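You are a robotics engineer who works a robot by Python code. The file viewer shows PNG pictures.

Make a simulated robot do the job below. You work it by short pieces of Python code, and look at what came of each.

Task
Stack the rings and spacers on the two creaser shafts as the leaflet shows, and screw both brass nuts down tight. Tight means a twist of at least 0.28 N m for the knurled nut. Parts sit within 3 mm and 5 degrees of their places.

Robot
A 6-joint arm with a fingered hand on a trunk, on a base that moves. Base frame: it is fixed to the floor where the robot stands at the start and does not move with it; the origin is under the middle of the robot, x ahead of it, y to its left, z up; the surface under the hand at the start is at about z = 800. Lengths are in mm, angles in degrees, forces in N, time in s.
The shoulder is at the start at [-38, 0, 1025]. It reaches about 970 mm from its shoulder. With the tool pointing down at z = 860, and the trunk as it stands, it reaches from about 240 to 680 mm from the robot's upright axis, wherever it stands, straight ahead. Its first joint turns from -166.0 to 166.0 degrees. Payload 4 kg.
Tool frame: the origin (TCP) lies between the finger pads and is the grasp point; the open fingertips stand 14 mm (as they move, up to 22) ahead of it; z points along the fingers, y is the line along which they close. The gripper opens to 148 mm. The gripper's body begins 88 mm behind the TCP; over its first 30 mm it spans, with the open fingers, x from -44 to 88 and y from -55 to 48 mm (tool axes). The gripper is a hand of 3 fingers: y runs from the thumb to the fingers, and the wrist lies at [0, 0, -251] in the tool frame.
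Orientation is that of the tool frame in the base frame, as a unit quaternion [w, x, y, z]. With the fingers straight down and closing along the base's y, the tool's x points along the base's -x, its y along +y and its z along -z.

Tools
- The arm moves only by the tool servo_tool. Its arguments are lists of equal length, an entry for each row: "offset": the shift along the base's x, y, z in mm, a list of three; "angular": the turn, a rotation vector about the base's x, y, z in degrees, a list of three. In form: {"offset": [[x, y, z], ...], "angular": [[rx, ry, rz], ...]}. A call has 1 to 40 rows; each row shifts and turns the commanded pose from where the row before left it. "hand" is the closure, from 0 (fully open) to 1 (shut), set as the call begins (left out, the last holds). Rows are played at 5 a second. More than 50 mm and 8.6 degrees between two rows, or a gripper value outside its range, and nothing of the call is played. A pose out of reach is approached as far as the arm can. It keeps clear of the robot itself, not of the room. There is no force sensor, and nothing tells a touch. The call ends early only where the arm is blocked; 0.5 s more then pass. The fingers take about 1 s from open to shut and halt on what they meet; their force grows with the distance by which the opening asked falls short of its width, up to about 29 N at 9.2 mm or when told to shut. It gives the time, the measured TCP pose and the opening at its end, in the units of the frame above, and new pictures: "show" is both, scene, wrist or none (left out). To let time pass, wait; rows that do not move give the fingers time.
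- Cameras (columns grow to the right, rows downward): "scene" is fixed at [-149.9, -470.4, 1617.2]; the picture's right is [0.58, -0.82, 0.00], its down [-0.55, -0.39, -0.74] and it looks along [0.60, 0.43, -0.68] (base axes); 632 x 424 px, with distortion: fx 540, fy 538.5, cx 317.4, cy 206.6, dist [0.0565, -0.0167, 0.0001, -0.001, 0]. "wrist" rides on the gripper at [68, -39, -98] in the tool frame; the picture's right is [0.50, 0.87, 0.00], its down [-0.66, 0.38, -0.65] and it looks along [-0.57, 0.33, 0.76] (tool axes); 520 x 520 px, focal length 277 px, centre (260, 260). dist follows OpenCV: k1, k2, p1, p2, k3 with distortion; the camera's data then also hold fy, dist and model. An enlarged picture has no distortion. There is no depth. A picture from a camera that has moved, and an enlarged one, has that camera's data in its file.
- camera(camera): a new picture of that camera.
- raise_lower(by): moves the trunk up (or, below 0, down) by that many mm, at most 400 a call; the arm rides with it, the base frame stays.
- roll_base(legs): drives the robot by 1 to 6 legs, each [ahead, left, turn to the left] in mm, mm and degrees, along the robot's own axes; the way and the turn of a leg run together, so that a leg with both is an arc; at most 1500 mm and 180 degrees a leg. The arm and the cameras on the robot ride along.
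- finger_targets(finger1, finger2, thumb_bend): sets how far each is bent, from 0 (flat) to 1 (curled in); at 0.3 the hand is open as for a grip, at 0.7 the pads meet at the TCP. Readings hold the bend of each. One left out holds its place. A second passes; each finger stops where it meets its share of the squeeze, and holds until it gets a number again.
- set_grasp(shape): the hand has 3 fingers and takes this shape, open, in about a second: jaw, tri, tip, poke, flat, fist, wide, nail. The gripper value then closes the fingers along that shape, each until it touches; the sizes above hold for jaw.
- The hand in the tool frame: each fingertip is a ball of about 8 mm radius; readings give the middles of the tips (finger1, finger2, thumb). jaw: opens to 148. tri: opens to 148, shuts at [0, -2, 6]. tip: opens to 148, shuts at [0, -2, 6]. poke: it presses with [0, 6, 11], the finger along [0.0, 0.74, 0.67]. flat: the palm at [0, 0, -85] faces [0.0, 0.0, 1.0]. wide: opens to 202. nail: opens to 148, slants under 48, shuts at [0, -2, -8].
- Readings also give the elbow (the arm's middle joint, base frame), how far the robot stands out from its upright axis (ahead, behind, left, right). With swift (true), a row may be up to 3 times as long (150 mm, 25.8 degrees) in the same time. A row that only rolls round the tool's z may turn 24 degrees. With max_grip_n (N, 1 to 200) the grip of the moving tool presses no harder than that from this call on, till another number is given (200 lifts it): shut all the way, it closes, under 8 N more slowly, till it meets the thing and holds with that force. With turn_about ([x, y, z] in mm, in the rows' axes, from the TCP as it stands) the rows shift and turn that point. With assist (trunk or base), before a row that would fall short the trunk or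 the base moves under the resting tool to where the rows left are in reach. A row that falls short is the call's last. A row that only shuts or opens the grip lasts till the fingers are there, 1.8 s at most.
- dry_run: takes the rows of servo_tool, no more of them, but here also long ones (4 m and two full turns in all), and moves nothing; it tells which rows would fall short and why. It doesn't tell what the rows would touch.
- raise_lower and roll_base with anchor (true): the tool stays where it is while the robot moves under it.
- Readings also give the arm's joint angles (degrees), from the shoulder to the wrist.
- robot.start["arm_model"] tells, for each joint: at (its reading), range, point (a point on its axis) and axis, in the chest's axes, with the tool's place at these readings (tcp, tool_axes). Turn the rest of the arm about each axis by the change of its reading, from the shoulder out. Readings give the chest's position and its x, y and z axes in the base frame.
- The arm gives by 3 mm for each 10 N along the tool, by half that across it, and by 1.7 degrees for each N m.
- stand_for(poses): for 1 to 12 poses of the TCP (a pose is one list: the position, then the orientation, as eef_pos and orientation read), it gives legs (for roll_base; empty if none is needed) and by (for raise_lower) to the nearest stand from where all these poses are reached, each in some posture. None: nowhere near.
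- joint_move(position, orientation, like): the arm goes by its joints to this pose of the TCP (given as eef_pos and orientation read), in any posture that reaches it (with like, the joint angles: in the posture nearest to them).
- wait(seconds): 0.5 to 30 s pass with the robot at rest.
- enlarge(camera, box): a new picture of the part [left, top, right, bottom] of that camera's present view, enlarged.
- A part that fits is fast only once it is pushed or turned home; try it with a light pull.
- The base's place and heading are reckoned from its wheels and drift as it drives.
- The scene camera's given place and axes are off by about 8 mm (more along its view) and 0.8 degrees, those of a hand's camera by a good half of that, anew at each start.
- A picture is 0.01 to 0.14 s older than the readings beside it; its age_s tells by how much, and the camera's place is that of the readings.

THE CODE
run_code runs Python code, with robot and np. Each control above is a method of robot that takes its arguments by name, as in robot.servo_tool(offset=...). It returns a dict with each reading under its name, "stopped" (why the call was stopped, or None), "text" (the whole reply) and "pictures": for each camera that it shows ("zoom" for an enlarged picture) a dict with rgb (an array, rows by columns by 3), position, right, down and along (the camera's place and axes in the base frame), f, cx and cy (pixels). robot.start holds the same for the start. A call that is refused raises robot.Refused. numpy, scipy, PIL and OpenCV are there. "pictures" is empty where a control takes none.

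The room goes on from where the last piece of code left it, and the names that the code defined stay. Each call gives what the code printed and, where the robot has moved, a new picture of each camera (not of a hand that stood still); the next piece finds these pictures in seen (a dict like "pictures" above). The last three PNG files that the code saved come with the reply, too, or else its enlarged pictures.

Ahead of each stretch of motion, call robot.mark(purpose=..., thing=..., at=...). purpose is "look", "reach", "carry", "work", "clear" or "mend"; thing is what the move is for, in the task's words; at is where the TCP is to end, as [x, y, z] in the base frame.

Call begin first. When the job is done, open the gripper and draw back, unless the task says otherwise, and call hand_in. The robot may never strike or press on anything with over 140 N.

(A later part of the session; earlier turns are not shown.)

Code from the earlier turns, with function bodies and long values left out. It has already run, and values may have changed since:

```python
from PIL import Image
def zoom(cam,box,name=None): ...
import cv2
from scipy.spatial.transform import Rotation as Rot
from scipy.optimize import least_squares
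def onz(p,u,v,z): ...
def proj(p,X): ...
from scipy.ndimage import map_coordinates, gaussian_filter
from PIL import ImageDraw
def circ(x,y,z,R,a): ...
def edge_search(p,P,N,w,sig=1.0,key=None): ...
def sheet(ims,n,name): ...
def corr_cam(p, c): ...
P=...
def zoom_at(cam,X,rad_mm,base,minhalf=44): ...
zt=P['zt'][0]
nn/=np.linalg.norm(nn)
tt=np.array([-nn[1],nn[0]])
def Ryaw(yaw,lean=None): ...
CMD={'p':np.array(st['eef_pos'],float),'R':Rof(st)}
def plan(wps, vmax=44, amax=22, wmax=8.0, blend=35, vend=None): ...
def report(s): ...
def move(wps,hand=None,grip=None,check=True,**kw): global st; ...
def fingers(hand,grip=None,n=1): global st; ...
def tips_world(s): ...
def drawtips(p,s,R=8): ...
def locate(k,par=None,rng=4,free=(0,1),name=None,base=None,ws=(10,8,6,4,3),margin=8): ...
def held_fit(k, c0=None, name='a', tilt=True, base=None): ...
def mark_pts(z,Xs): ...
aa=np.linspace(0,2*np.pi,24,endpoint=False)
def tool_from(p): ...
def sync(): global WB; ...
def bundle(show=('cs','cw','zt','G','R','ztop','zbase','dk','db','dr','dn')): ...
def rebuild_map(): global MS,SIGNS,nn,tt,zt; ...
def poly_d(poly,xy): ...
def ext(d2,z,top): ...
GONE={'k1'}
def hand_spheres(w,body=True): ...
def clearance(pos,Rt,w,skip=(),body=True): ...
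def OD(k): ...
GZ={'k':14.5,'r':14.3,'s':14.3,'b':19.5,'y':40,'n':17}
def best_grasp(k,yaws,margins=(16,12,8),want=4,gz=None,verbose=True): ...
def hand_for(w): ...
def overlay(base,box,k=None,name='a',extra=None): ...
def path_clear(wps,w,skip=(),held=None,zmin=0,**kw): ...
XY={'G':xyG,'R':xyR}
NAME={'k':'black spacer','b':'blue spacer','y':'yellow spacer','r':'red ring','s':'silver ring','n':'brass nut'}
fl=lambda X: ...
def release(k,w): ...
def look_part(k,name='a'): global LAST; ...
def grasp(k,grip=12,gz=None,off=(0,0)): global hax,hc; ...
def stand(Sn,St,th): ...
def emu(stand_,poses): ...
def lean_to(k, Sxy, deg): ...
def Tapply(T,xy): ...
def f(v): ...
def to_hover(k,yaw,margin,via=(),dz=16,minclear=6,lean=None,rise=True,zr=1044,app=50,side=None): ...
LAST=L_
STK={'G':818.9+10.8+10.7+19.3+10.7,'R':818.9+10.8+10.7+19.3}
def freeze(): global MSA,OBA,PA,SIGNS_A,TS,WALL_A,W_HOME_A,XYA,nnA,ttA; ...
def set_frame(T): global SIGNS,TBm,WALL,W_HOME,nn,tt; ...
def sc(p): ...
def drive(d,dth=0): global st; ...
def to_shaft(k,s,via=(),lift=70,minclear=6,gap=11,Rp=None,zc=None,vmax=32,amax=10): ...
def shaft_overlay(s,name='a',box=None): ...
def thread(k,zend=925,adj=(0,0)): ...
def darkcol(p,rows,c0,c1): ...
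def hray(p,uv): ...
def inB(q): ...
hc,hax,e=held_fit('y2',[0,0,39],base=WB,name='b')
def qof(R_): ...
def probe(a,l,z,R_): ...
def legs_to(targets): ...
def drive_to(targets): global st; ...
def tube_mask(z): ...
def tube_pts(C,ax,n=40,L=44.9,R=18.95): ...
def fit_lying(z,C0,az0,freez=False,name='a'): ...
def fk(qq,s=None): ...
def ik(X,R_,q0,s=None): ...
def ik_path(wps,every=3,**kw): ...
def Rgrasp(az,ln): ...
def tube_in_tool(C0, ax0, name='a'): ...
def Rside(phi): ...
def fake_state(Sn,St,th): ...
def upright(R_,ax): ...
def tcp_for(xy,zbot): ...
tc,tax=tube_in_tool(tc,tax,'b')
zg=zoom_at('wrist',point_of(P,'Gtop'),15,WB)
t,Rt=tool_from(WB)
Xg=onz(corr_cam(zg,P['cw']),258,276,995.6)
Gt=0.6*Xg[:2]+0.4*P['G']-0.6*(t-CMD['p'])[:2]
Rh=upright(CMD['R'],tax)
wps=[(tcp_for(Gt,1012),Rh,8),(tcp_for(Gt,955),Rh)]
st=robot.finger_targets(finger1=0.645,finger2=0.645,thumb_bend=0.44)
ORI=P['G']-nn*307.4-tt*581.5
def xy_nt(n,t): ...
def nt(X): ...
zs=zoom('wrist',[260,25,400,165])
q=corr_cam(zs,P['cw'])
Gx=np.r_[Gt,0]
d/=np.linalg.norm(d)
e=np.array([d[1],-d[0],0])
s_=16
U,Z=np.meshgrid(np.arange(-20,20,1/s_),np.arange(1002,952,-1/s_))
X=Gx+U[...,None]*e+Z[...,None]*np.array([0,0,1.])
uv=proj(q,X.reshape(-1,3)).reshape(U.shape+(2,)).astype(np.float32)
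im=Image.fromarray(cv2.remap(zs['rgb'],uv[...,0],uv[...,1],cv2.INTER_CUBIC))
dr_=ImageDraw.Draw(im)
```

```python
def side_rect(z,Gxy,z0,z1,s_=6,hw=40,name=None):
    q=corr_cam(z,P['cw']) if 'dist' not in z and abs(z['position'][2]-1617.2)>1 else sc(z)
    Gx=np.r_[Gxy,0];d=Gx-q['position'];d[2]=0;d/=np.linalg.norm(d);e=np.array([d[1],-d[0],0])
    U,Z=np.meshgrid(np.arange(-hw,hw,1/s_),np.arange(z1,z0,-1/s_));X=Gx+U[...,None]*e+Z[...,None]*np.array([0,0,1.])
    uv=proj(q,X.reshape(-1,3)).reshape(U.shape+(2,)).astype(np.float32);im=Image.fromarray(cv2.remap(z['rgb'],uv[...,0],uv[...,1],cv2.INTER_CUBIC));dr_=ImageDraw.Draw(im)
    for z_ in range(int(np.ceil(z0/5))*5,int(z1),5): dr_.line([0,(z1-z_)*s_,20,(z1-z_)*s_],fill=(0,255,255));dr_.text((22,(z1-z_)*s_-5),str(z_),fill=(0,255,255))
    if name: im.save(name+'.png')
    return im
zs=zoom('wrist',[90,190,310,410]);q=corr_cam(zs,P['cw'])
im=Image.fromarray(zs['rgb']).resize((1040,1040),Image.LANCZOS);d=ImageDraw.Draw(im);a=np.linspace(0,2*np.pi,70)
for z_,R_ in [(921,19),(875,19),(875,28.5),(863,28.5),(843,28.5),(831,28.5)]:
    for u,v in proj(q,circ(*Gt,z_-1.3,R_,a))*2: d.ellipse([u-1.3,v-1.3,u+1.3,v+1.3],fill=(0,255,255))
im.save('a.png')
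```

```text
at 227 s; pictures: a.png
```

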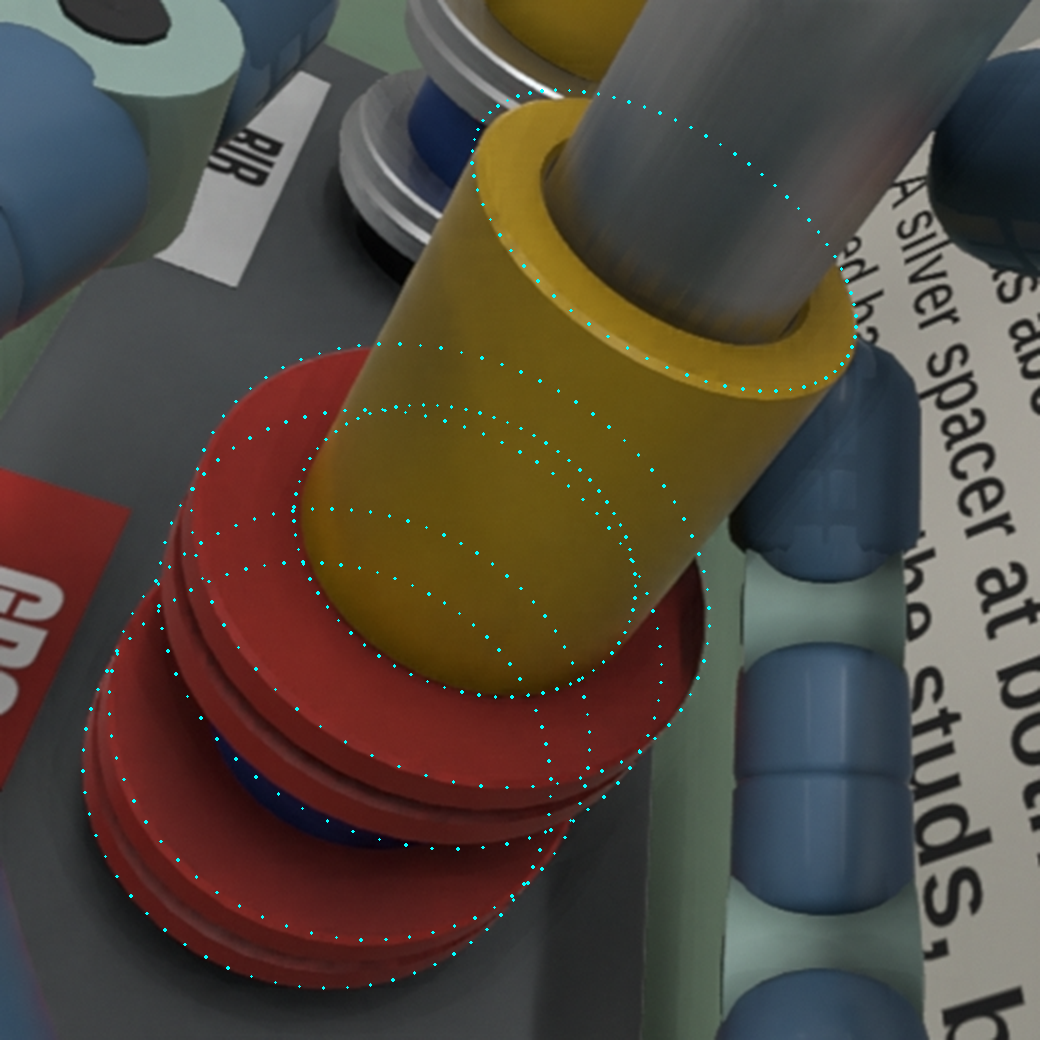

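```python
STK={'G':921.,'R':921.}
Snow=np.array(st['chest position'][:2])+30*np.array(st['chest axes'][0][:2]);dB=xy_nt(96,89)-Snow
Xe=np.r_[xy_nt(640,125)-dB,925];Re=Ryaw(-45)
p0=CMD['p'].copy();X1=p0+Rh.apply([0,5,-14])+[0,0,8];X2=p0+Rh.apply([0,5,-62])+[0,0,45]
q1,e=ik(X2,Rh,np.array(st['joint angles'],float));q2,e2=ik(Xe,Re,[20,20,0,100,0,50,-50]);print(q1.round(),q2.round(),e,e2)
wps=[(X1,Rh,5),(X2,Rh,15)]
for a in np.linspace(0,1,6)[1:]:
    p_,R_,pts=fk(q1+(q2-q1)*a);p_[2]=max(p_[2],935 if a<1 else 925);wps.append((p_,R_,20));print(nt(p_).round(),p_[2].round())
wps[-1]=(Xe,Re)
o=ik_path(wps)
sv=dict(CMD);CMD['p']=X2;print(path_clear(wps[2:],72));CMD.update(sv)
print(min(clearance(Xe+np.r_[dB*a,0],Re,72) for a in np.linspace(0,1,8)))
```

```text
[ 17.  30.   0. 130. 109.  93. -81.] [ 30.  22.   0.  89.   6.  59. -60.] 1.7561950301925923e-05 4.040539609621028e-05
[308. 505.] 944.0
[314. 461.] 935.0
[352. 392.] 935.0
[421. 304.] 935.0
[507. 208.] 925.0
[[930.  10.  36. 126. 115.  92. -83.   0.]
 [949.  19.  29. 124.  94.  88. -78.   0.]
 [937.  22.  25. 115.  70.  81. -71.   0.]
 [935.  25.  21. 105.  47.  77. -64.   0.]
 [935.  28.  20.  95.  27.  72. -61.   0.]
 [926.  30.  22.  90.   9.  61. -60.   0.]
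 [925.  30.  22.  89.   6.  59. -60.   0.]]
max step [4.7 4.2 3.4 8.3 4.  2.6] 17 rows
every row is in reach
path clearance (np.float64(24.9), 'G', array([439., 415., 950.])) 16 rows
24.9
(np.float64(76.32966630483338), 'type')
at 227 s; pictures: scene, wrist
```

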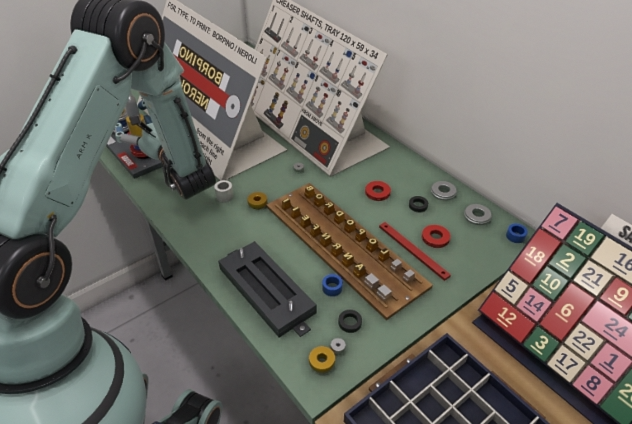

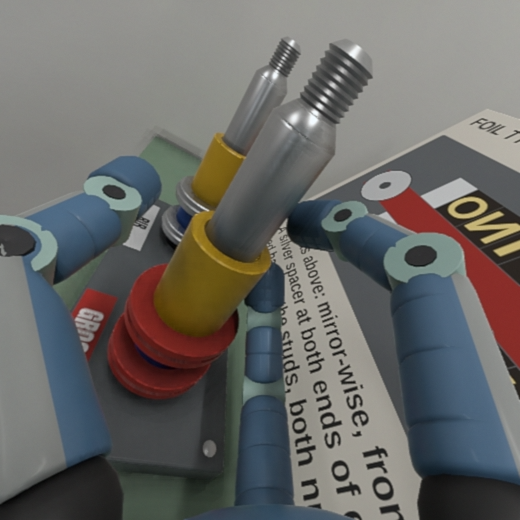

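```python
move(wps[:2],vmax=30,amax=12)
robot.mark(purpose='reach',thing='red ring',at=fl(np.r_[P['r3'],zt+13.5]))
move(wps[2:],hand=hand_for(73))
h0=st['robot x, y, heading'][2];drive(Rot.from_euler('z',-h0,degrees=True).apply(np.r_[dB,0]))
mm={};ims=[]
for k in ['r3','k4','s3','s4','r4']:
    try:
        p1,e,_,_=locate(k,base=WB,rng=9,name='t');mm[k]=p1[:2];print(k,p1[:2]-P[k],round(e,2));ims.append(Image.open('t.png').resize((320,320)))
    except Exception as ex: print(k,'not seen')
sheet(ims,len(ims),'a')
```

```text
t 228.0 pos [453.5, 421.9, 959.8] err [ 2.45 -0.14 -1.71] rot err [-0.17  0.03 -0.09] w 53.4 stopped None
t 231.6 pos [555.5, 76.3, 924.5] err [-0.18 -0.69 -0.5 ] rot err [ 0.21 -0.09  0.08] w 73.4 stopped None
[167.1, 72.1, 19.0] [666.4, -32.1, 924.7] None
[665.96 -32.95 924.72] [  0.02  -0.02 -44.87] shoulder [96.54 90.27]
r3 [ 1.4  -1.39] 0.75
k4 [ 1.43 -0.73] 0.57
s3 [ 1.   -0.73] 0.4
s4 [ 1.68 -0.6 ] 0.45
r4 [ 1.83 -0.62] 0.41
at 234 s; pictures: scene, wrist, t.png, a.png
```

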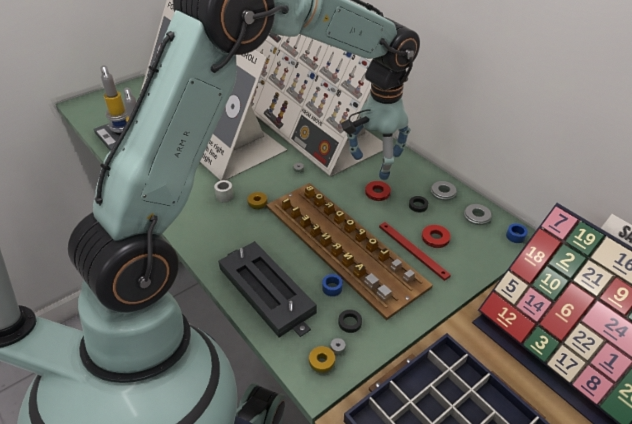

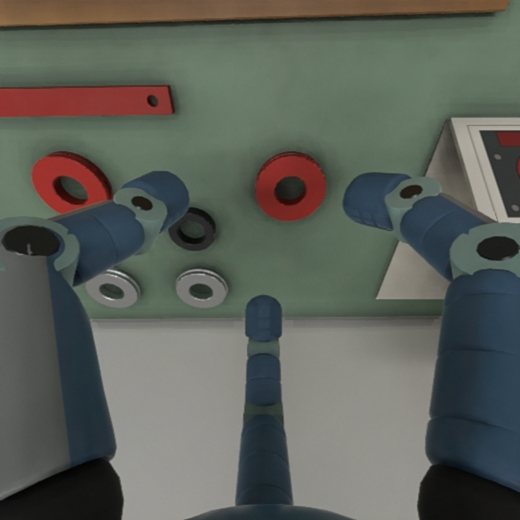

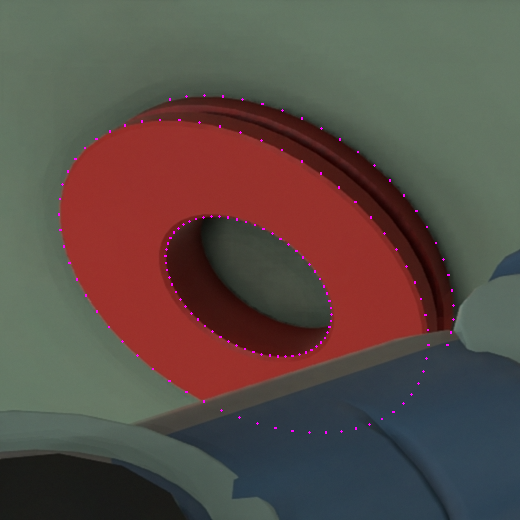

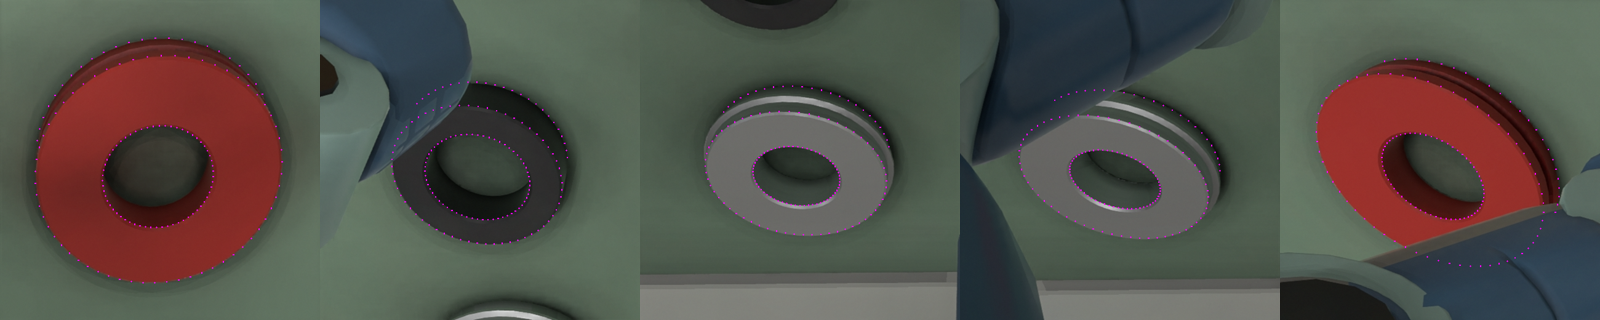

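```python
for k in mm: P[k]=mm[k]
P['b4']=P['b4']+[1.6,-.6];WALL=(xy_nt(843,0))@nn
GZ.update(r=13.2,s=12.6,k=13.3,b=18)
ASK={'r':47.5,'s':46,'k':32.5,'b':29}
def grasp(k,gz=None,off=(0,0)):
    gz=gz or GZ[k[0]];L=LAST;assert L['e']<0.9
    a=CMD['p']+L['rel']+[0,0,gz];b=np.r_[L['xy'],zt+gz];tg=0.7*a+0.3*b;tg[:2]+=off;print('grasp at',tg,'a-b',a-b)
    assert np.linalg.norm(tg[:2]-CMD['p'][:2])<8
    move([(np.r_[tg[:2],CMD['p'][2]-8],CMD['R'],4),(tg,CMD['R'])],amax=9)
    fingers(hand_for(ASK[k[0]]));GONE.add(k);sync()
    global hc,hax
    hc,hax,e=held_fit(k,[0,0,gz-.5],base=WB,name='b');return e
move([(np.r_[P['r3']+[-3,-3],880],CMD['R'],25),(np.r_[P['r3'],zt+41],CMD['R'])])
look_part('r3');grasp('r3')
robot.mark(purpose='carry',thing='red ring to the GROOVE shaft',at=fl(np.r_[XY['G'],936]))
def carry_leg(k,wps,**kw):
    global hc
    kw={**dict(vmax=32,amax=10,wmax=6.5),**kw}
    assert path_clear(wps,st['gripper_width'],held=(hc[2],OD(k)/2),zmin=zt+45,**kw)>5
    move(wps,**kw);assert st['gripper_width']>25,'part lost'
    sync();c2,a2,e=held_fit(k,hc,base=WB,name='b');print('slip',c2-hc,st['fingertips']);hc=c2
carry_leg('r3',[(CMD['p']+[0,0,62],CMD['R'],30),(np.r_[xy_nt(600,170),885],Ryaw(-40))])
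```

```text
t 234.7 pos [698.2, -22.8, 842.1] err [ 1.79 -2.88 -2.29] rot err [0.19 0.17 0.05] w 73.4 stopped None
r3 seen [696.84 -19.55] vs map [0.43 0.37] rel [ -0.61   2.21 -40.09] 0.19 | free z rel [ -0.59   2.2  -40.12] 0.21 reading-cmd [ 1.04 -1.84 -0.91]
grasp at [696.12 -18.26 817.21] a-b [-1.02  1.84  0.88]
t 235.7 pos [696.3, -19.7, 816.3] err [ 0.18 -1.44 -0.91] rot err [0.04 0.11 0.1 ] w 73.4 stopped None
t 236.8 pos [696.4, -19.7, 816.4] err [ 0.28 -1.44 -0.81] rot err [0.15 0.06 0.1 ] w 52.9 stopped None
[[29.2, 15.7, 5.1], [-27.3, 16.9, 5.6], [0.6, -32.7, 4.5]] [0.57, 0.57, 0.56]
held r3 bottom(tool) [ 0.45  0.1  12.19] tilt [ 0.37 -0.15] res 0.25
path clearance (np.float64(52.5), 'type', array([637.,  19., 885.])) 7 rows
t 238.7 pos [637.7, 16.6, 883.5] err [ 0.58 -2.04 -1.5 ] rot err [ 0.11 -0.04  0.01] w 53.0 stopped None
held r3 bottom(tool) [ 0.18  0.1  12.48] tilt [ 0.3 -0.3] res 0.36
slip [-0.27  0.    0.29] [[29.5, 16.6, 5.0], [-29.1, 17.3, 4.7], [0.6, -32.7, 4.5]]
at 239 s; pictures: scene, wrist, a.png, b.png
```

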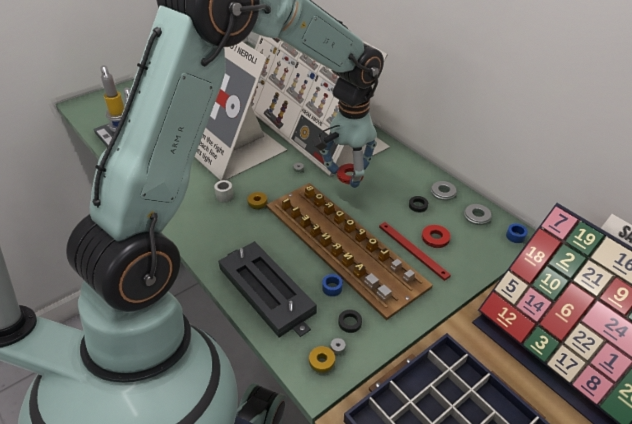

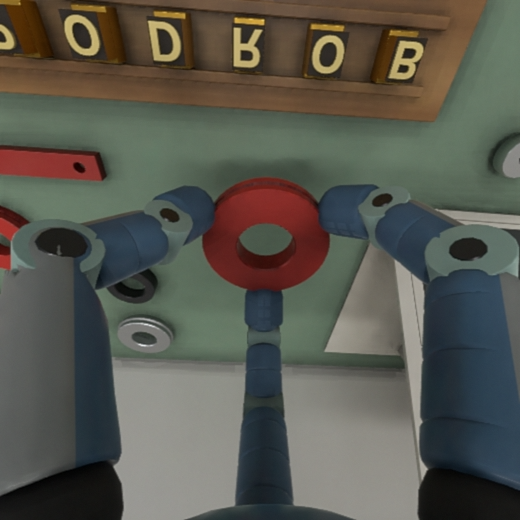

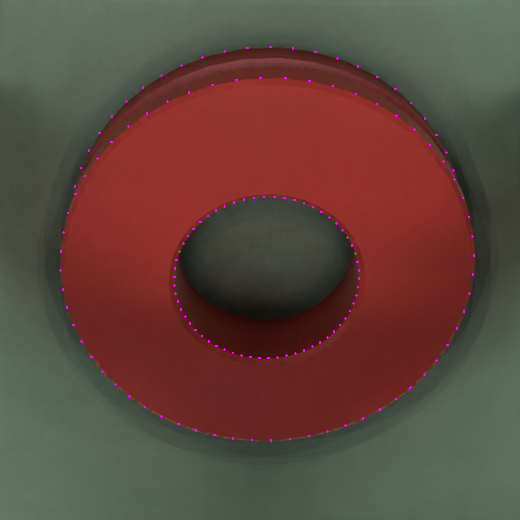

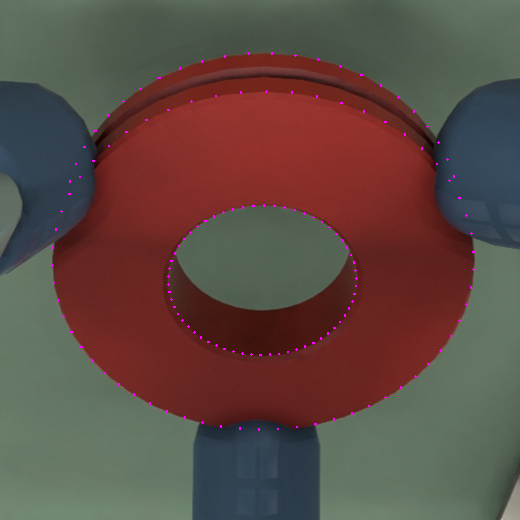

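```python
carry_leg('r3',[(np.r_[xy_nt(400,270),890],Ryaw(-22))])
assert np.linalg.norm(hc[:2])<2
hax=np.array([0,0,1.])
XY['G']=Gt+[0.5,-0.5];XY['R']=P['R']+(XY['G']-P['G'])
hc_now,a2,e=to_shaft('r3','G',lift=0,via=[np.r_[xy_nt(345,370),960]])
shaft_overlay('G')
```

```text
path clearance (np.float64(37.3), 'type', array([602.,  48., 886.])) 10 rows
t 241.2 pos [465.7, 162.2, 889.8] err [-0.45 -0.55 -0.2 ] rot err [ 0.11 -0.02 -0.26] w 53.2 stopped None
held r3 bottom(tool) [ 0.19  0.13 12.39] tilt [ 0.24 -0.18] res 0.29
slip [ 0.01  0.03 -0.09] [[29.5, 16.6, 5.0], [-29.1, 15.7, 5.1], [0.6, -32.7, 4.5]]
path clearance (np.float64(24.5), 'G', array([ 437.,  442., 1036.])) 15 rows
t 244.7 pos [448.6, 484.1, 1019.6] err [ 0.44 -1.11  0.62] rot err [ 0.11  0.23 -0.  ] w 53.2 stopped None
held r3 bottom(tool) [ 0.14  0.19 12.39] tilt [ 0.02 -0.27] res 0.33
reading-cmd [-0.67 -1.99  1.46] slip [-0.05  0.06 -0.  ]
at 245 s; pictures: scene, wrist, b.png, a.png
```

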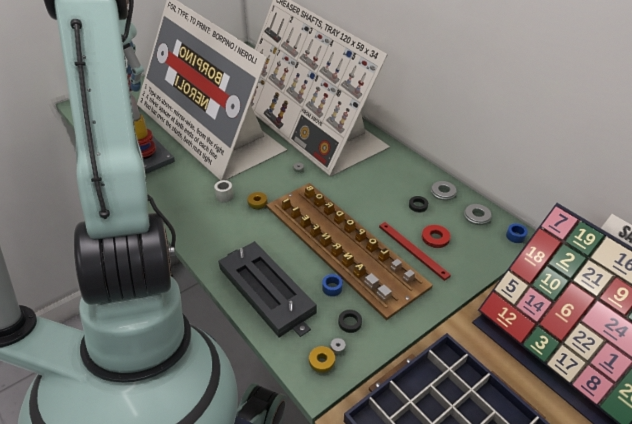

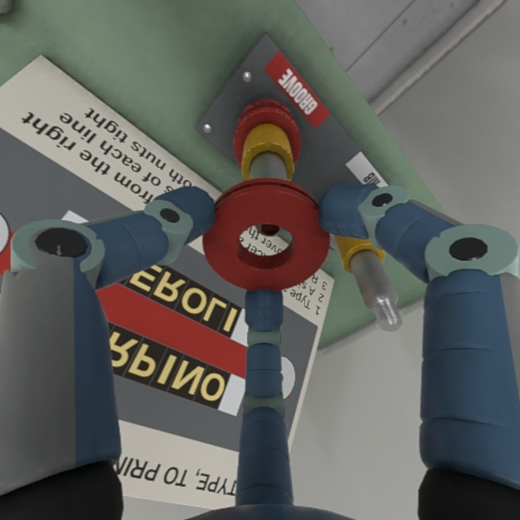

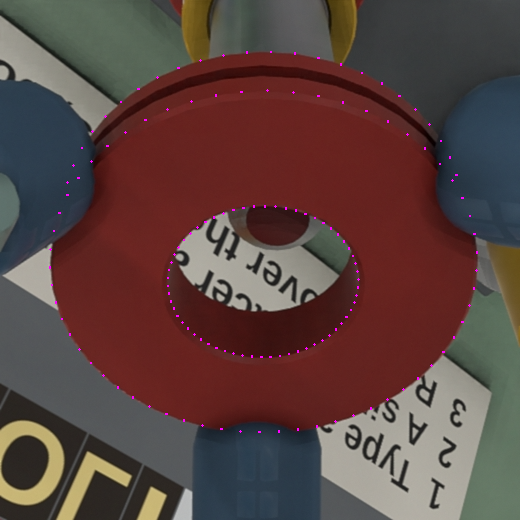

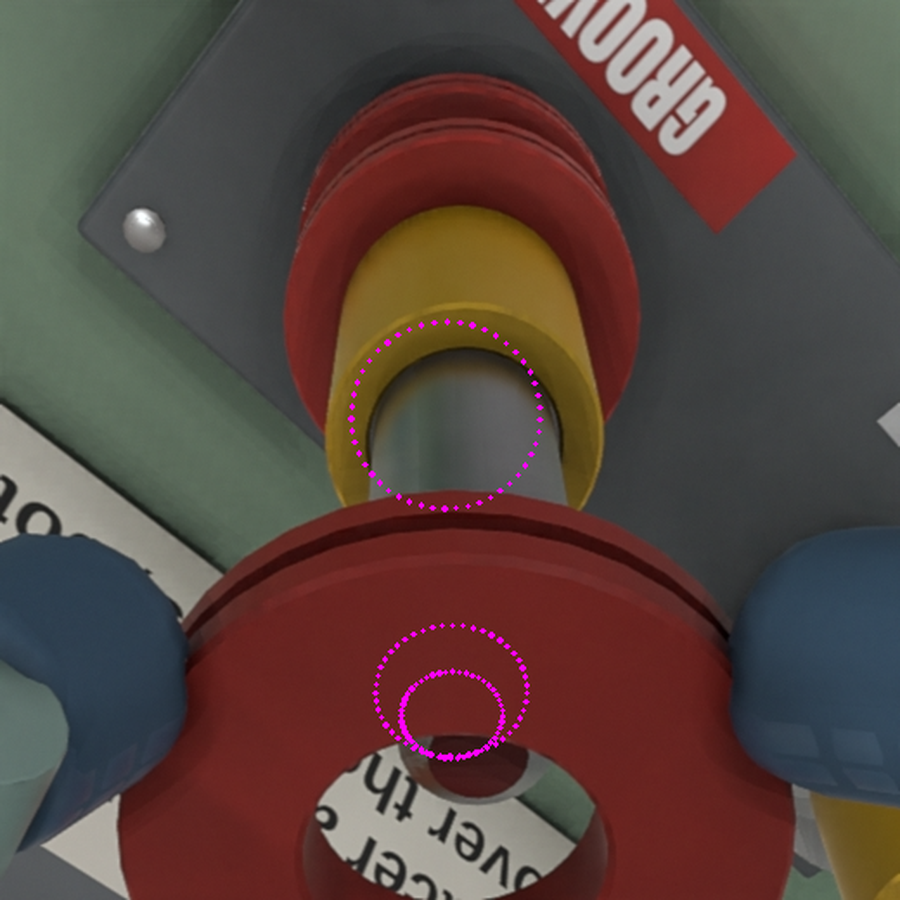

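```python
TOPK={'G':'y','R':'y'}
def find_shaft(s,name='a',rng=7):
    t,Rt=tool_from(WB);ty=TOPK[s];R=P['d'+ty][1];zc_=STK[s]-0.4
    z=zoom_at('wrist',np.r_[CMD['p'][:2],zc_],R+10,WB);q=corr_cam(z,P['cw']);d=q['position'][:2]-CMD['p'][:2];a0=np.arctan2(d[1],d[0])
    A=[(12.8,a0+np.linspace(-1.35,1.35,30)),(R,a0+np.linspace(-1.5,1.5,36))]
    pts=lambda xy,da=0:np.vstack([circ(xy[0],xy[1],zc_,r_,a+da) for r_,a in A])
    q['_sm']=gaussian_filter(np.sqrt(q['rgb'].astype(float)+4)*16,(1,1,0));sm=gaussian_filter(q['_sm'],(1.5,1.5,0));gy,gx=np.gradient(sm,axis=(0,1));g=((gx**2+gy**2).sum(2))**.25
    c0=(t+Rt.apply([0,0,0]))[:2];cand=[c0+[dx,dy] for dx in np.arange(-rng,rng,.5) for dy in np.arange(-rng,rng,.5)]
    scs=[map_coordinates(g,proj(q,pts(c))[:,::-1].T,order=1).mean() for c in cand];xy=cand[int(np.argmax(scs))]
    for w in (6,4,3):
        Pp=proj(q,pts(xy));T=proj(q,pts(xy,1e-3))-Pp;T/=np.linalg.norm(T,axis=1)[:,None];N=np.stack([T[:,1],-T[:,0]],1);E,gg=edge_search(q,Pp,N,w)
        r=least_squares(lambda v:((proj(q,pts(v))-E)*N).sum(1),xy,loss='cauchy',f_scale=1);xy=r.x
    mark_pts(z,np.vstack([pts(xy),circ(*xy,995.6,4.9,aa)])).save(name+'.png')
    d=xy-(t+Rt.apply(hc_now))[:2];print('shaft',xy,'rel to part',d,'res',np.median(np.abs(r.fun)).round(2),'reading-cmd',t-CMD['p']);return xy,d
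xy,d=find_shaft('G')
print(onz(corr_cam(zoom('wrist',[180,85,350,255]),P['cw']),476*520/900,754*520/900,995.6))
```

```text
shaft [449.06 487.37] rel to part [1.77 3.92] res 0.89 reading-cmd [-0.67 -1.99  1.46]
[449.84 487.74 995.6 ]
at 245 s; pictures: a.png
```

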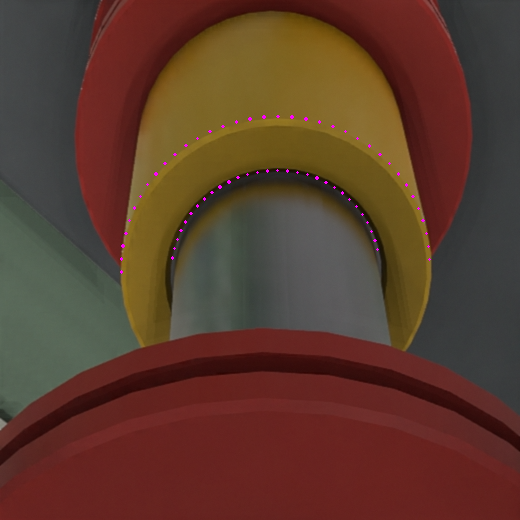

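```python
def seat(k,s,adj,above=1.0):
    zend=STK[s]+hc[2]+0.6+above;xy=CMD['p'][:2]+adj
    move([(np.r_[xy,CMD['p'][2]-7],CMD['R'],3),(np.r_[xy,zend],CMD['R'])],vmax=16,amax=5)
    t,Rt=sync();print('reading-cmd',t-CMD['p']);c2,a2,e=held_fit(k,hc,name='b',base=WB)
    assert st['gripper_width']>25 and t[2]-CMD['p'][2]<4
    STK[s]+={'b':20}.get(k[0],12);TOPK[s]=k[0];XY[s]=xy+CMD['R'].apply(hc)[:2]
hc=hc_now;XG0=XY['G'].copy()
seat('r3','G',np.array([1.8,3.3]));XY['R']=XY['R']+(XY['G']-XG0)
release('r3',67)
Sxy=np.array(st['chest position'][:2])+30*np.array(st['chest axes'][0][:2])
def lean_n(deg): return np.cross([0,0,1.],np.r_[-nn,0])*deg
for ln in (0,2):
  print(ln,[(yaw,'%.0f%s'%min(clearance(np.r_[P['s3'],zt+13+dz],Ryaw(yaw,lean_n(ln)),OD('s3')+10,skip=('s3',)) for dz in (0,10))) for yaw in list(range(-116,-79,4))+list(range(-12,21,4))])
  print(ln,[(yaw,'%.0f%s'%min(clearance(np.r_[P['s4'],zt+13+dz],Ryaw(yaw,lean_n(ln)),OD('s3')+10,skip=('s4',)) for dz in (0,10))) for yaw in list(range(-116,-79,4))+list(range(-12,21,4))])
```

```text
t 246.5 pos [450.5, 487.1, 936.1] err [ 0.54 -1.41  1.11] rot err [ 0.23  0.11 -0.  ] w 53.0 stopped None
reading-cmd [ 0.29 -1.1   1.24]
held r3 bottom(tool) [ 0.23  0.3  12.37] tilt [-0.07  0.05] res 0.64
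t 247.6 pos [450.9, 486.1, 935.1] err [ 0.94 -2.41  0.11] rot err [ 0.23  0.11 -0.  ] w 66.9 stopped None
[[36.2, 20.7, 6.0], [-36.4, 21.0, 6.2], [-0.3, -41.2, 6.1]] [0.52, 0.52, 0.52]
0 [(-116, '4k4'), (-112, '3k4'), (-108, '3k4'), (-104, '3k4'), (-100, '3k4'), (-96, '4k4'), (-92, '4wall'), (-88, '4wall'), (-84, '2wall'), (-80, '-1wall'), (-12, '-4wall'), (-8, '-2wall'), (-4, '1wall'), (0, '4wall'), (4, '4k4'), (8, '3k4'), (12, '3k4'), (16, '3k4'), (20, '3k4')]
0 [(-116, '5wall'), (-112, '5wall'), (-108, '5wall'), (-104, '5wall'), (-100, '5wall'), (-96, '5wall'), (-92, '5wall'), (-88, '5wall'), (-84, '3wall'), (-80, '-0wall'), (-12, '-3wall'), (-8, '-1wall'), (-4, '2wall'), (0, '5wall'), (4, '5wall'), (8, '5wall'), (12, '5wall'), (16, '5wall'), (20, '5wall')]
2 [(-116, '2k4'), (-112, '1k4'), (-108, '1k4'), (-104, '1k4'), (-100, '1k4'), (-96, '2k4'), (-92, '3k4'), (-88, '5k4'), (-84, '3wall'), (-80, '1wall'), (-12, '-2wall'), (-8, '0wall'), (-4, '3wall'), (0, '3k4'), (4, '2k4'), (8, '1k4'), (12, '1k4'), (16, '1k4'), (20, '1k4')]
2 [(-116, '9b4'), (-112, '11b4'), (-108, '12wall'), (-104, '12wall'), (-100, '12wall'), (-96, '12wall'), (-92, '10wall'), (-88, '7wall'), (-84, '4wall'), (-80, '2wall'), (-12, '-1wall'), (-8, '1wall'), (-4, '4wall'), (0, '7wall'), (4, '9b4'), (8, '11b4'), (12, '12wall'), (16, '12wall'), (20, '12wall')]
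at 248 s; pictures: scene, wrist, b.png
```

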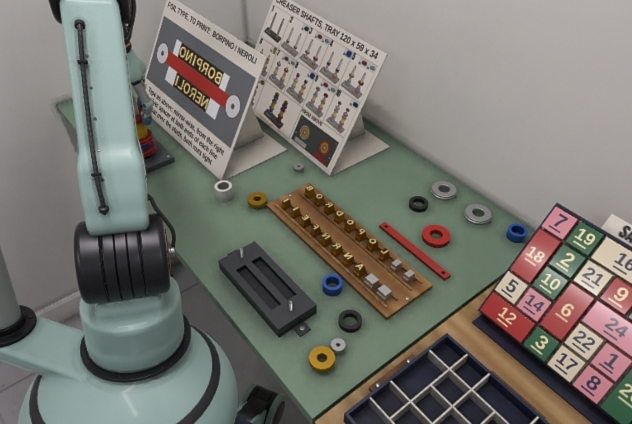

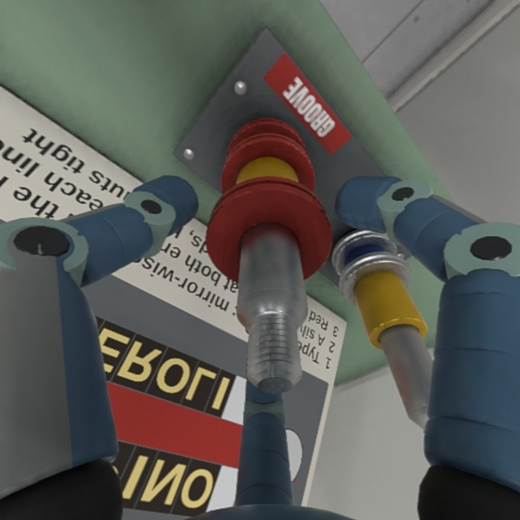

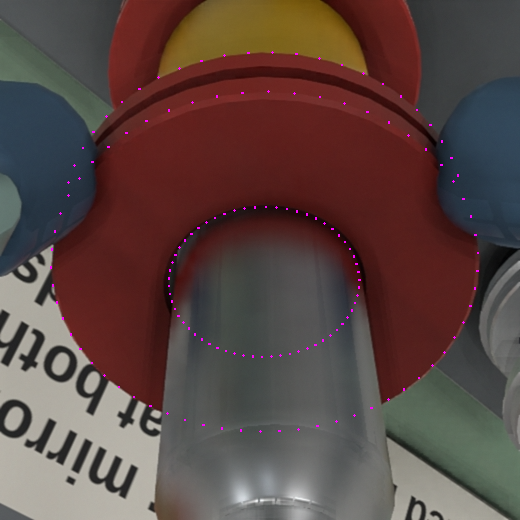

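```python
CMD['p']=CMD['p']+[.4,-1.7,-.3];XY={'G':P['G']+[.2,.1],'R':P['R']+[.2,.1]}
def to_hover(k,yaw,margin,via=(),dz=16,minclear=6,lean=None,rise=True,zr=1040,app=50,side=None,back=12):
    h=P['d'+k[0]][0];w=OD(k)+margin;zh=zt+h+14+dz
    robot.mark(purpose='reach',thing=NAME[k[0]],at=fl(np.r_[P[k],zt+GZ[k[0]]]))
    Rg=Ryaw(yaw,lean);cur_=CMD['p'];wps=[]
    if rise:
        wps.append([np.r_[cur_[:2],zr],None,26])
        if nt(cur_)[1]>650: wps.append([np.r_[xy_nt(300,520),zr],None,70])
    for v in via: wps.append([np.array(v,float),None,100])
    last=wps[-1][0] if wps else cur_;D=np.linalg.norm(last[:2]-P[k]);u=(last[:2]-P[k])/D
    wps+=[[np.r_[P[k]+u*min(back,.15*D),zh+app],None,55],[np.r_[P[k],zh],None]]
    L=np.cumsum([np.linalg.norm(b[0]-a) for a,b in zip([cur_]+[w_[0] for w_ in wps],wps)]);L0=L[0]*0.9 if rise else 0
    for w_,l in zip(wps,L):
        a=np.clip((l-L0)/(L[-2]-30-L0),0,1);w_[1]=Rot.from_rotvec((Rg*CMD['R'].inv()).as_rotvec()*a)*CMD['R']
    wps=[tuple(w_) for w_ in wps]
    assert path_clear(wps,max(w,st['gripper_width']) if abs(w-st['gripper_width'])<=3 else w,skip=(k,))>minclear
    move(wps,hand=hand_for(w) if abs(w-st['gripper_width'])>3 else None,amax=16)
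    return look_part(k)
to_hover('s3',3,10,via=[np.r_[xy_nt(330,400),1030],np.r_[xy_nt(600,110),940]],lean=lean_n(1.0),minclear=2,back=30)
print(st['stands out'],st['joint angles']);zz=zoom('scene',[360,40,530,230],'c')
```

```text
path clearance (np.float64(6.9), 'wall', array([ 789., -135.,  844.])) 22 rows
t 252.7 pos [787.7, -135.5, 843.5] err [-1.2  -0.03 -0.55] rot err [-0.09  0.28  0.09] w 67.2 stopped None
s3 seen [ 789.54 -136.12] vs map [ 0.64 -0.65] rel [  1.23  -1.25 -40.21] 0.43 | free z rel [  1.29  -1.21 -40.36] 0.43 reading-cmd [-0.59  0.6  -0.45]
[599.0, 313.0, 340.0, 471.0] [36.2, 52.1, 0.0, 48.6, 6.7, 70.0, -112.2]
at 253 s; pictures: scene, wrist, a.png, c.png
```

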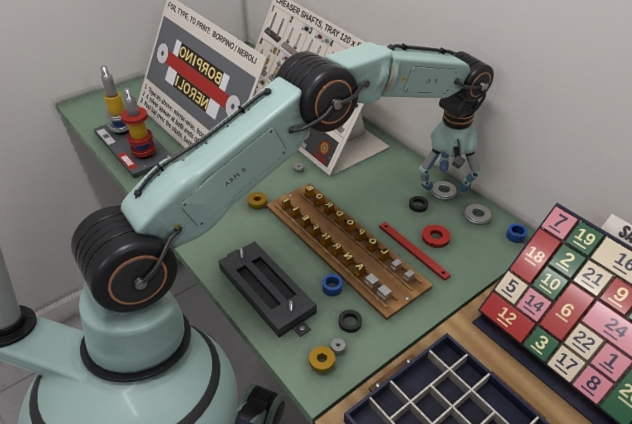

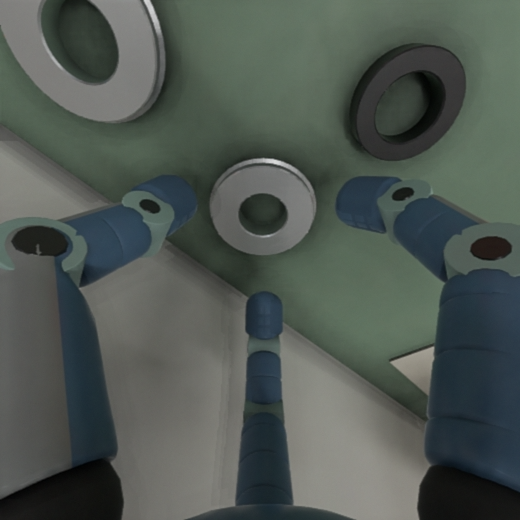

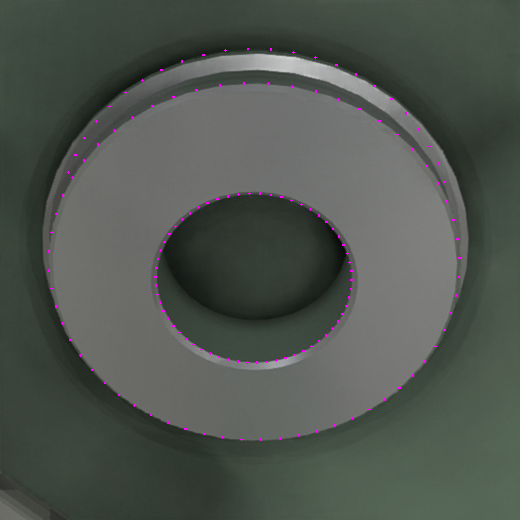

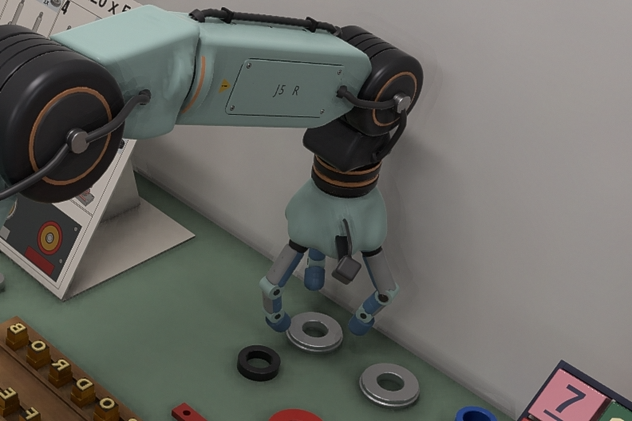

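```python
grasp('s3')
robot.mark(purpose='carry',thing='silver ring to the RIB shaft',at=fl(np.r_[XY['R'],936]))
carry_leg('s3',[(CMD['p']+np.r_[-nn*6,62],CMD['R'],30),(np.r_[xy_nt(680,90),885],Ryaw(2))])
```

```text
grasp at [ 790.   -136.51  816.2 ] a-b [ 0.65 -0.56  0.3 ]
t 253.6 pos [789.6, -136.4, 815.4] err [-0.4   0.11 -0.8 ] rot err [-0.09  0.28  0.09] w 67.2 stopped None
t 254.9 pos [789.8, -136.5, 815.4] err [-0.2   0.01 -0.8 ] rot err [-0.21  0.27  0.09] w 52.1 stopped None
[[27.7, 15.7, 5.1], [-28.0, 15.9, 5.0], [0.4, -31.7, 5.3]] [0.57, 0.57, 0.56]
held s3 bottom(tool) [-0.05 -0.02 12.87] tilt [ 0.55 -0.27] res 0.46
path clearance (np.float64(10.9), 'wall', array([ 786., -135.,  851.])) 8 rows
t 257.0 pos [694.8, -77.9, 886.3] err [-1.33 -0.02  1.3 ] rot err [ 0.   -0.11  0.18] w 51.9 stopped None
held s3 bottom(tool) [-0.02 -0.13 13.1 ] tilt [ 0.34 -0.4 ] res 0.33
slip [ 0.02 -0.11  0.24] [[27.7, 15.7, 5.1], [-28.0, 15.9, 5.0], [0.4, -31.7, 5.3]]
at 257 s; pictures: scene, wrist, b.png
```

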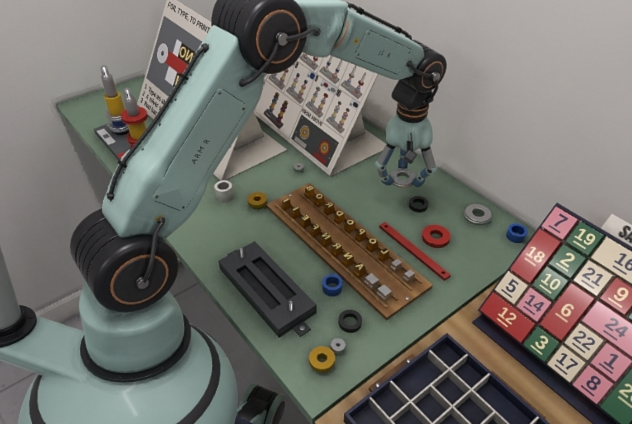

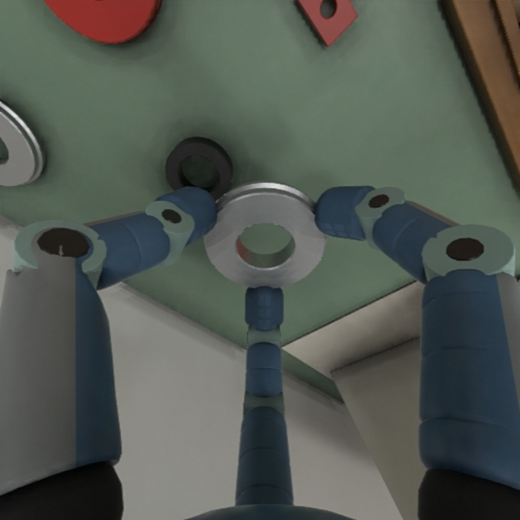

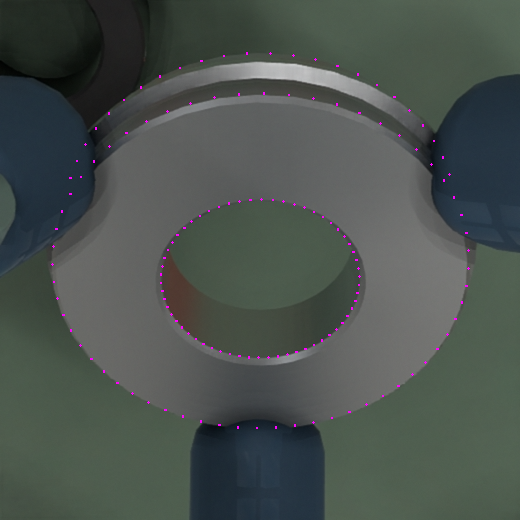

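```python
hax=np.array([0,0,1.])
hc_now,a2,e=to_shaft('s3','R',lift=0,via=[np.r_[xy_nt(410,260),890],np.r_[xy_nt(345,370),960]])
xy,d=find_shaft('R')
```

```text
path clearance (np.float64(23.7), 'G', array([ 437.,  440., 1036.])) 29 rows
t 263.3 pos [477.3, 608.4, 1019.2] err [-1.23 -0.07 -0.49] rot err [ 0.11 -0.23  0.23] w 51.0 stopped None
held s3 bottom(tool) [-0.42 -0.33 13.07] tilt [0.78 0.19] res 0.35
reading-cmd [-0.38 -0.59  1.69] slip [-0.39 -0.21 -0.03]
shaft [479.21 609.03] rel to part [0.64 1.43] res 0.86 reading-cmd [-0.38 -0.59  1.69]
at 263 s; pictures: scene, wrist, b.png, a.png
```

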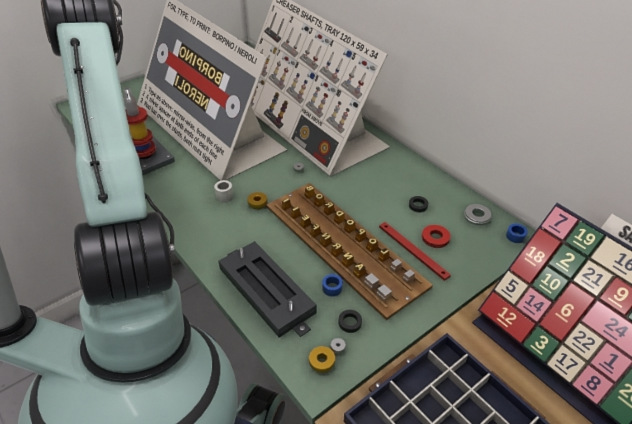

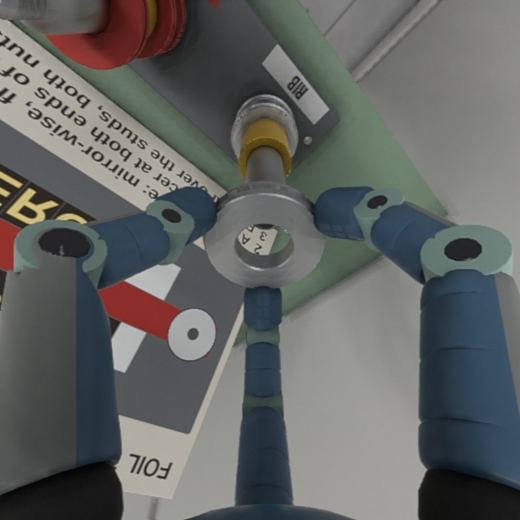

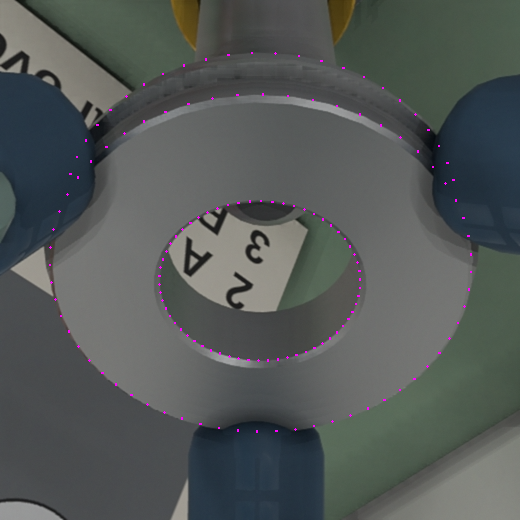

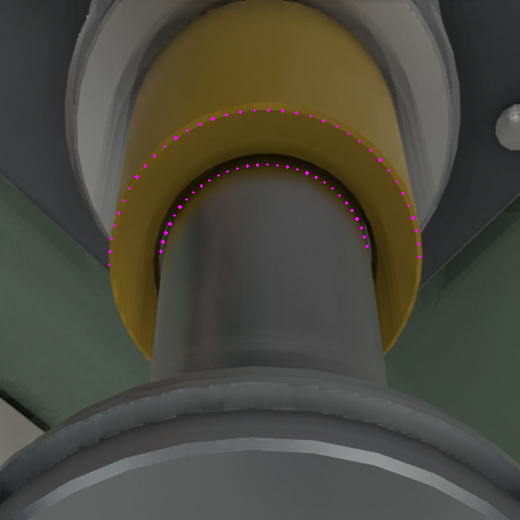

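```python
hc=hc_now
seat('s3','R',np.array([.2,1.1]))
release('s3',66)
P['b3']=P['b3']
g=best_grasp('b3',range(0,29,4),margins=(10,8),gz=20)
GZ['b']=20
to_hover('b3',g[4],9,via=[np.r_[xy_nt(350,300),1010]],dz=9,minclear=5)
zz=zoom('scene',[70,60,190,180],'c')
```

```text
t 265.3 pos [477.7, 608.8, 936.5] err [-1.03 -0.77  0.83] rot err [ 0.23 -0.23  0.23] w 51.4 stopped None
reading-cmd [-0.65 -1.32 -0.19]
held s3 bottom(tool) [ 1.74 -2.08 10.73] tilt [-0.97  2.36] res 0.53
t 266.3 pos [478.0, 609.0, 937.0] err [-0.73 -0.57  1.33] rot err [ 0.23 -0.23  0.23] w 67.4 stopped None
[[36.3, 20.3, 4.0], [-34.2, 20.1, 6.5], [-0.8, -40.7, 6.8]] [0.52, 0.53, 0.52]
b3 score 4.6 clear 4.6 tray margin 10 yaw 16 dn -1
b3 score 4.5 clear 4.5 tray margin 8 yaw 16 dn -1
b3 score 3.9 clear 3.9 tray margin 8 yaw 16 dn 0
path clearance (np.float64(19.5), 'tray', array([ 410., -107.,  846.])) 22 rows
t 271.1 pos [408.1, -106.1, 844.3] err [-1.54  0.55 -1.41] rot err [ 0.08  0.24 -0.02] w 48.2 stopped None
b3 seen [ 412.38 -107.6 ] vs map [ 2.74 -0.95] rel [  5.08   0.4  -42.72] 0.47 | free z rel [  4.93   0.22 -42.28] 0.23 reading-cmd [-2.34 -1.35  0.4 ]
at 271 s; pictures: scene, wrist, b.png, a.png, c.png
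```

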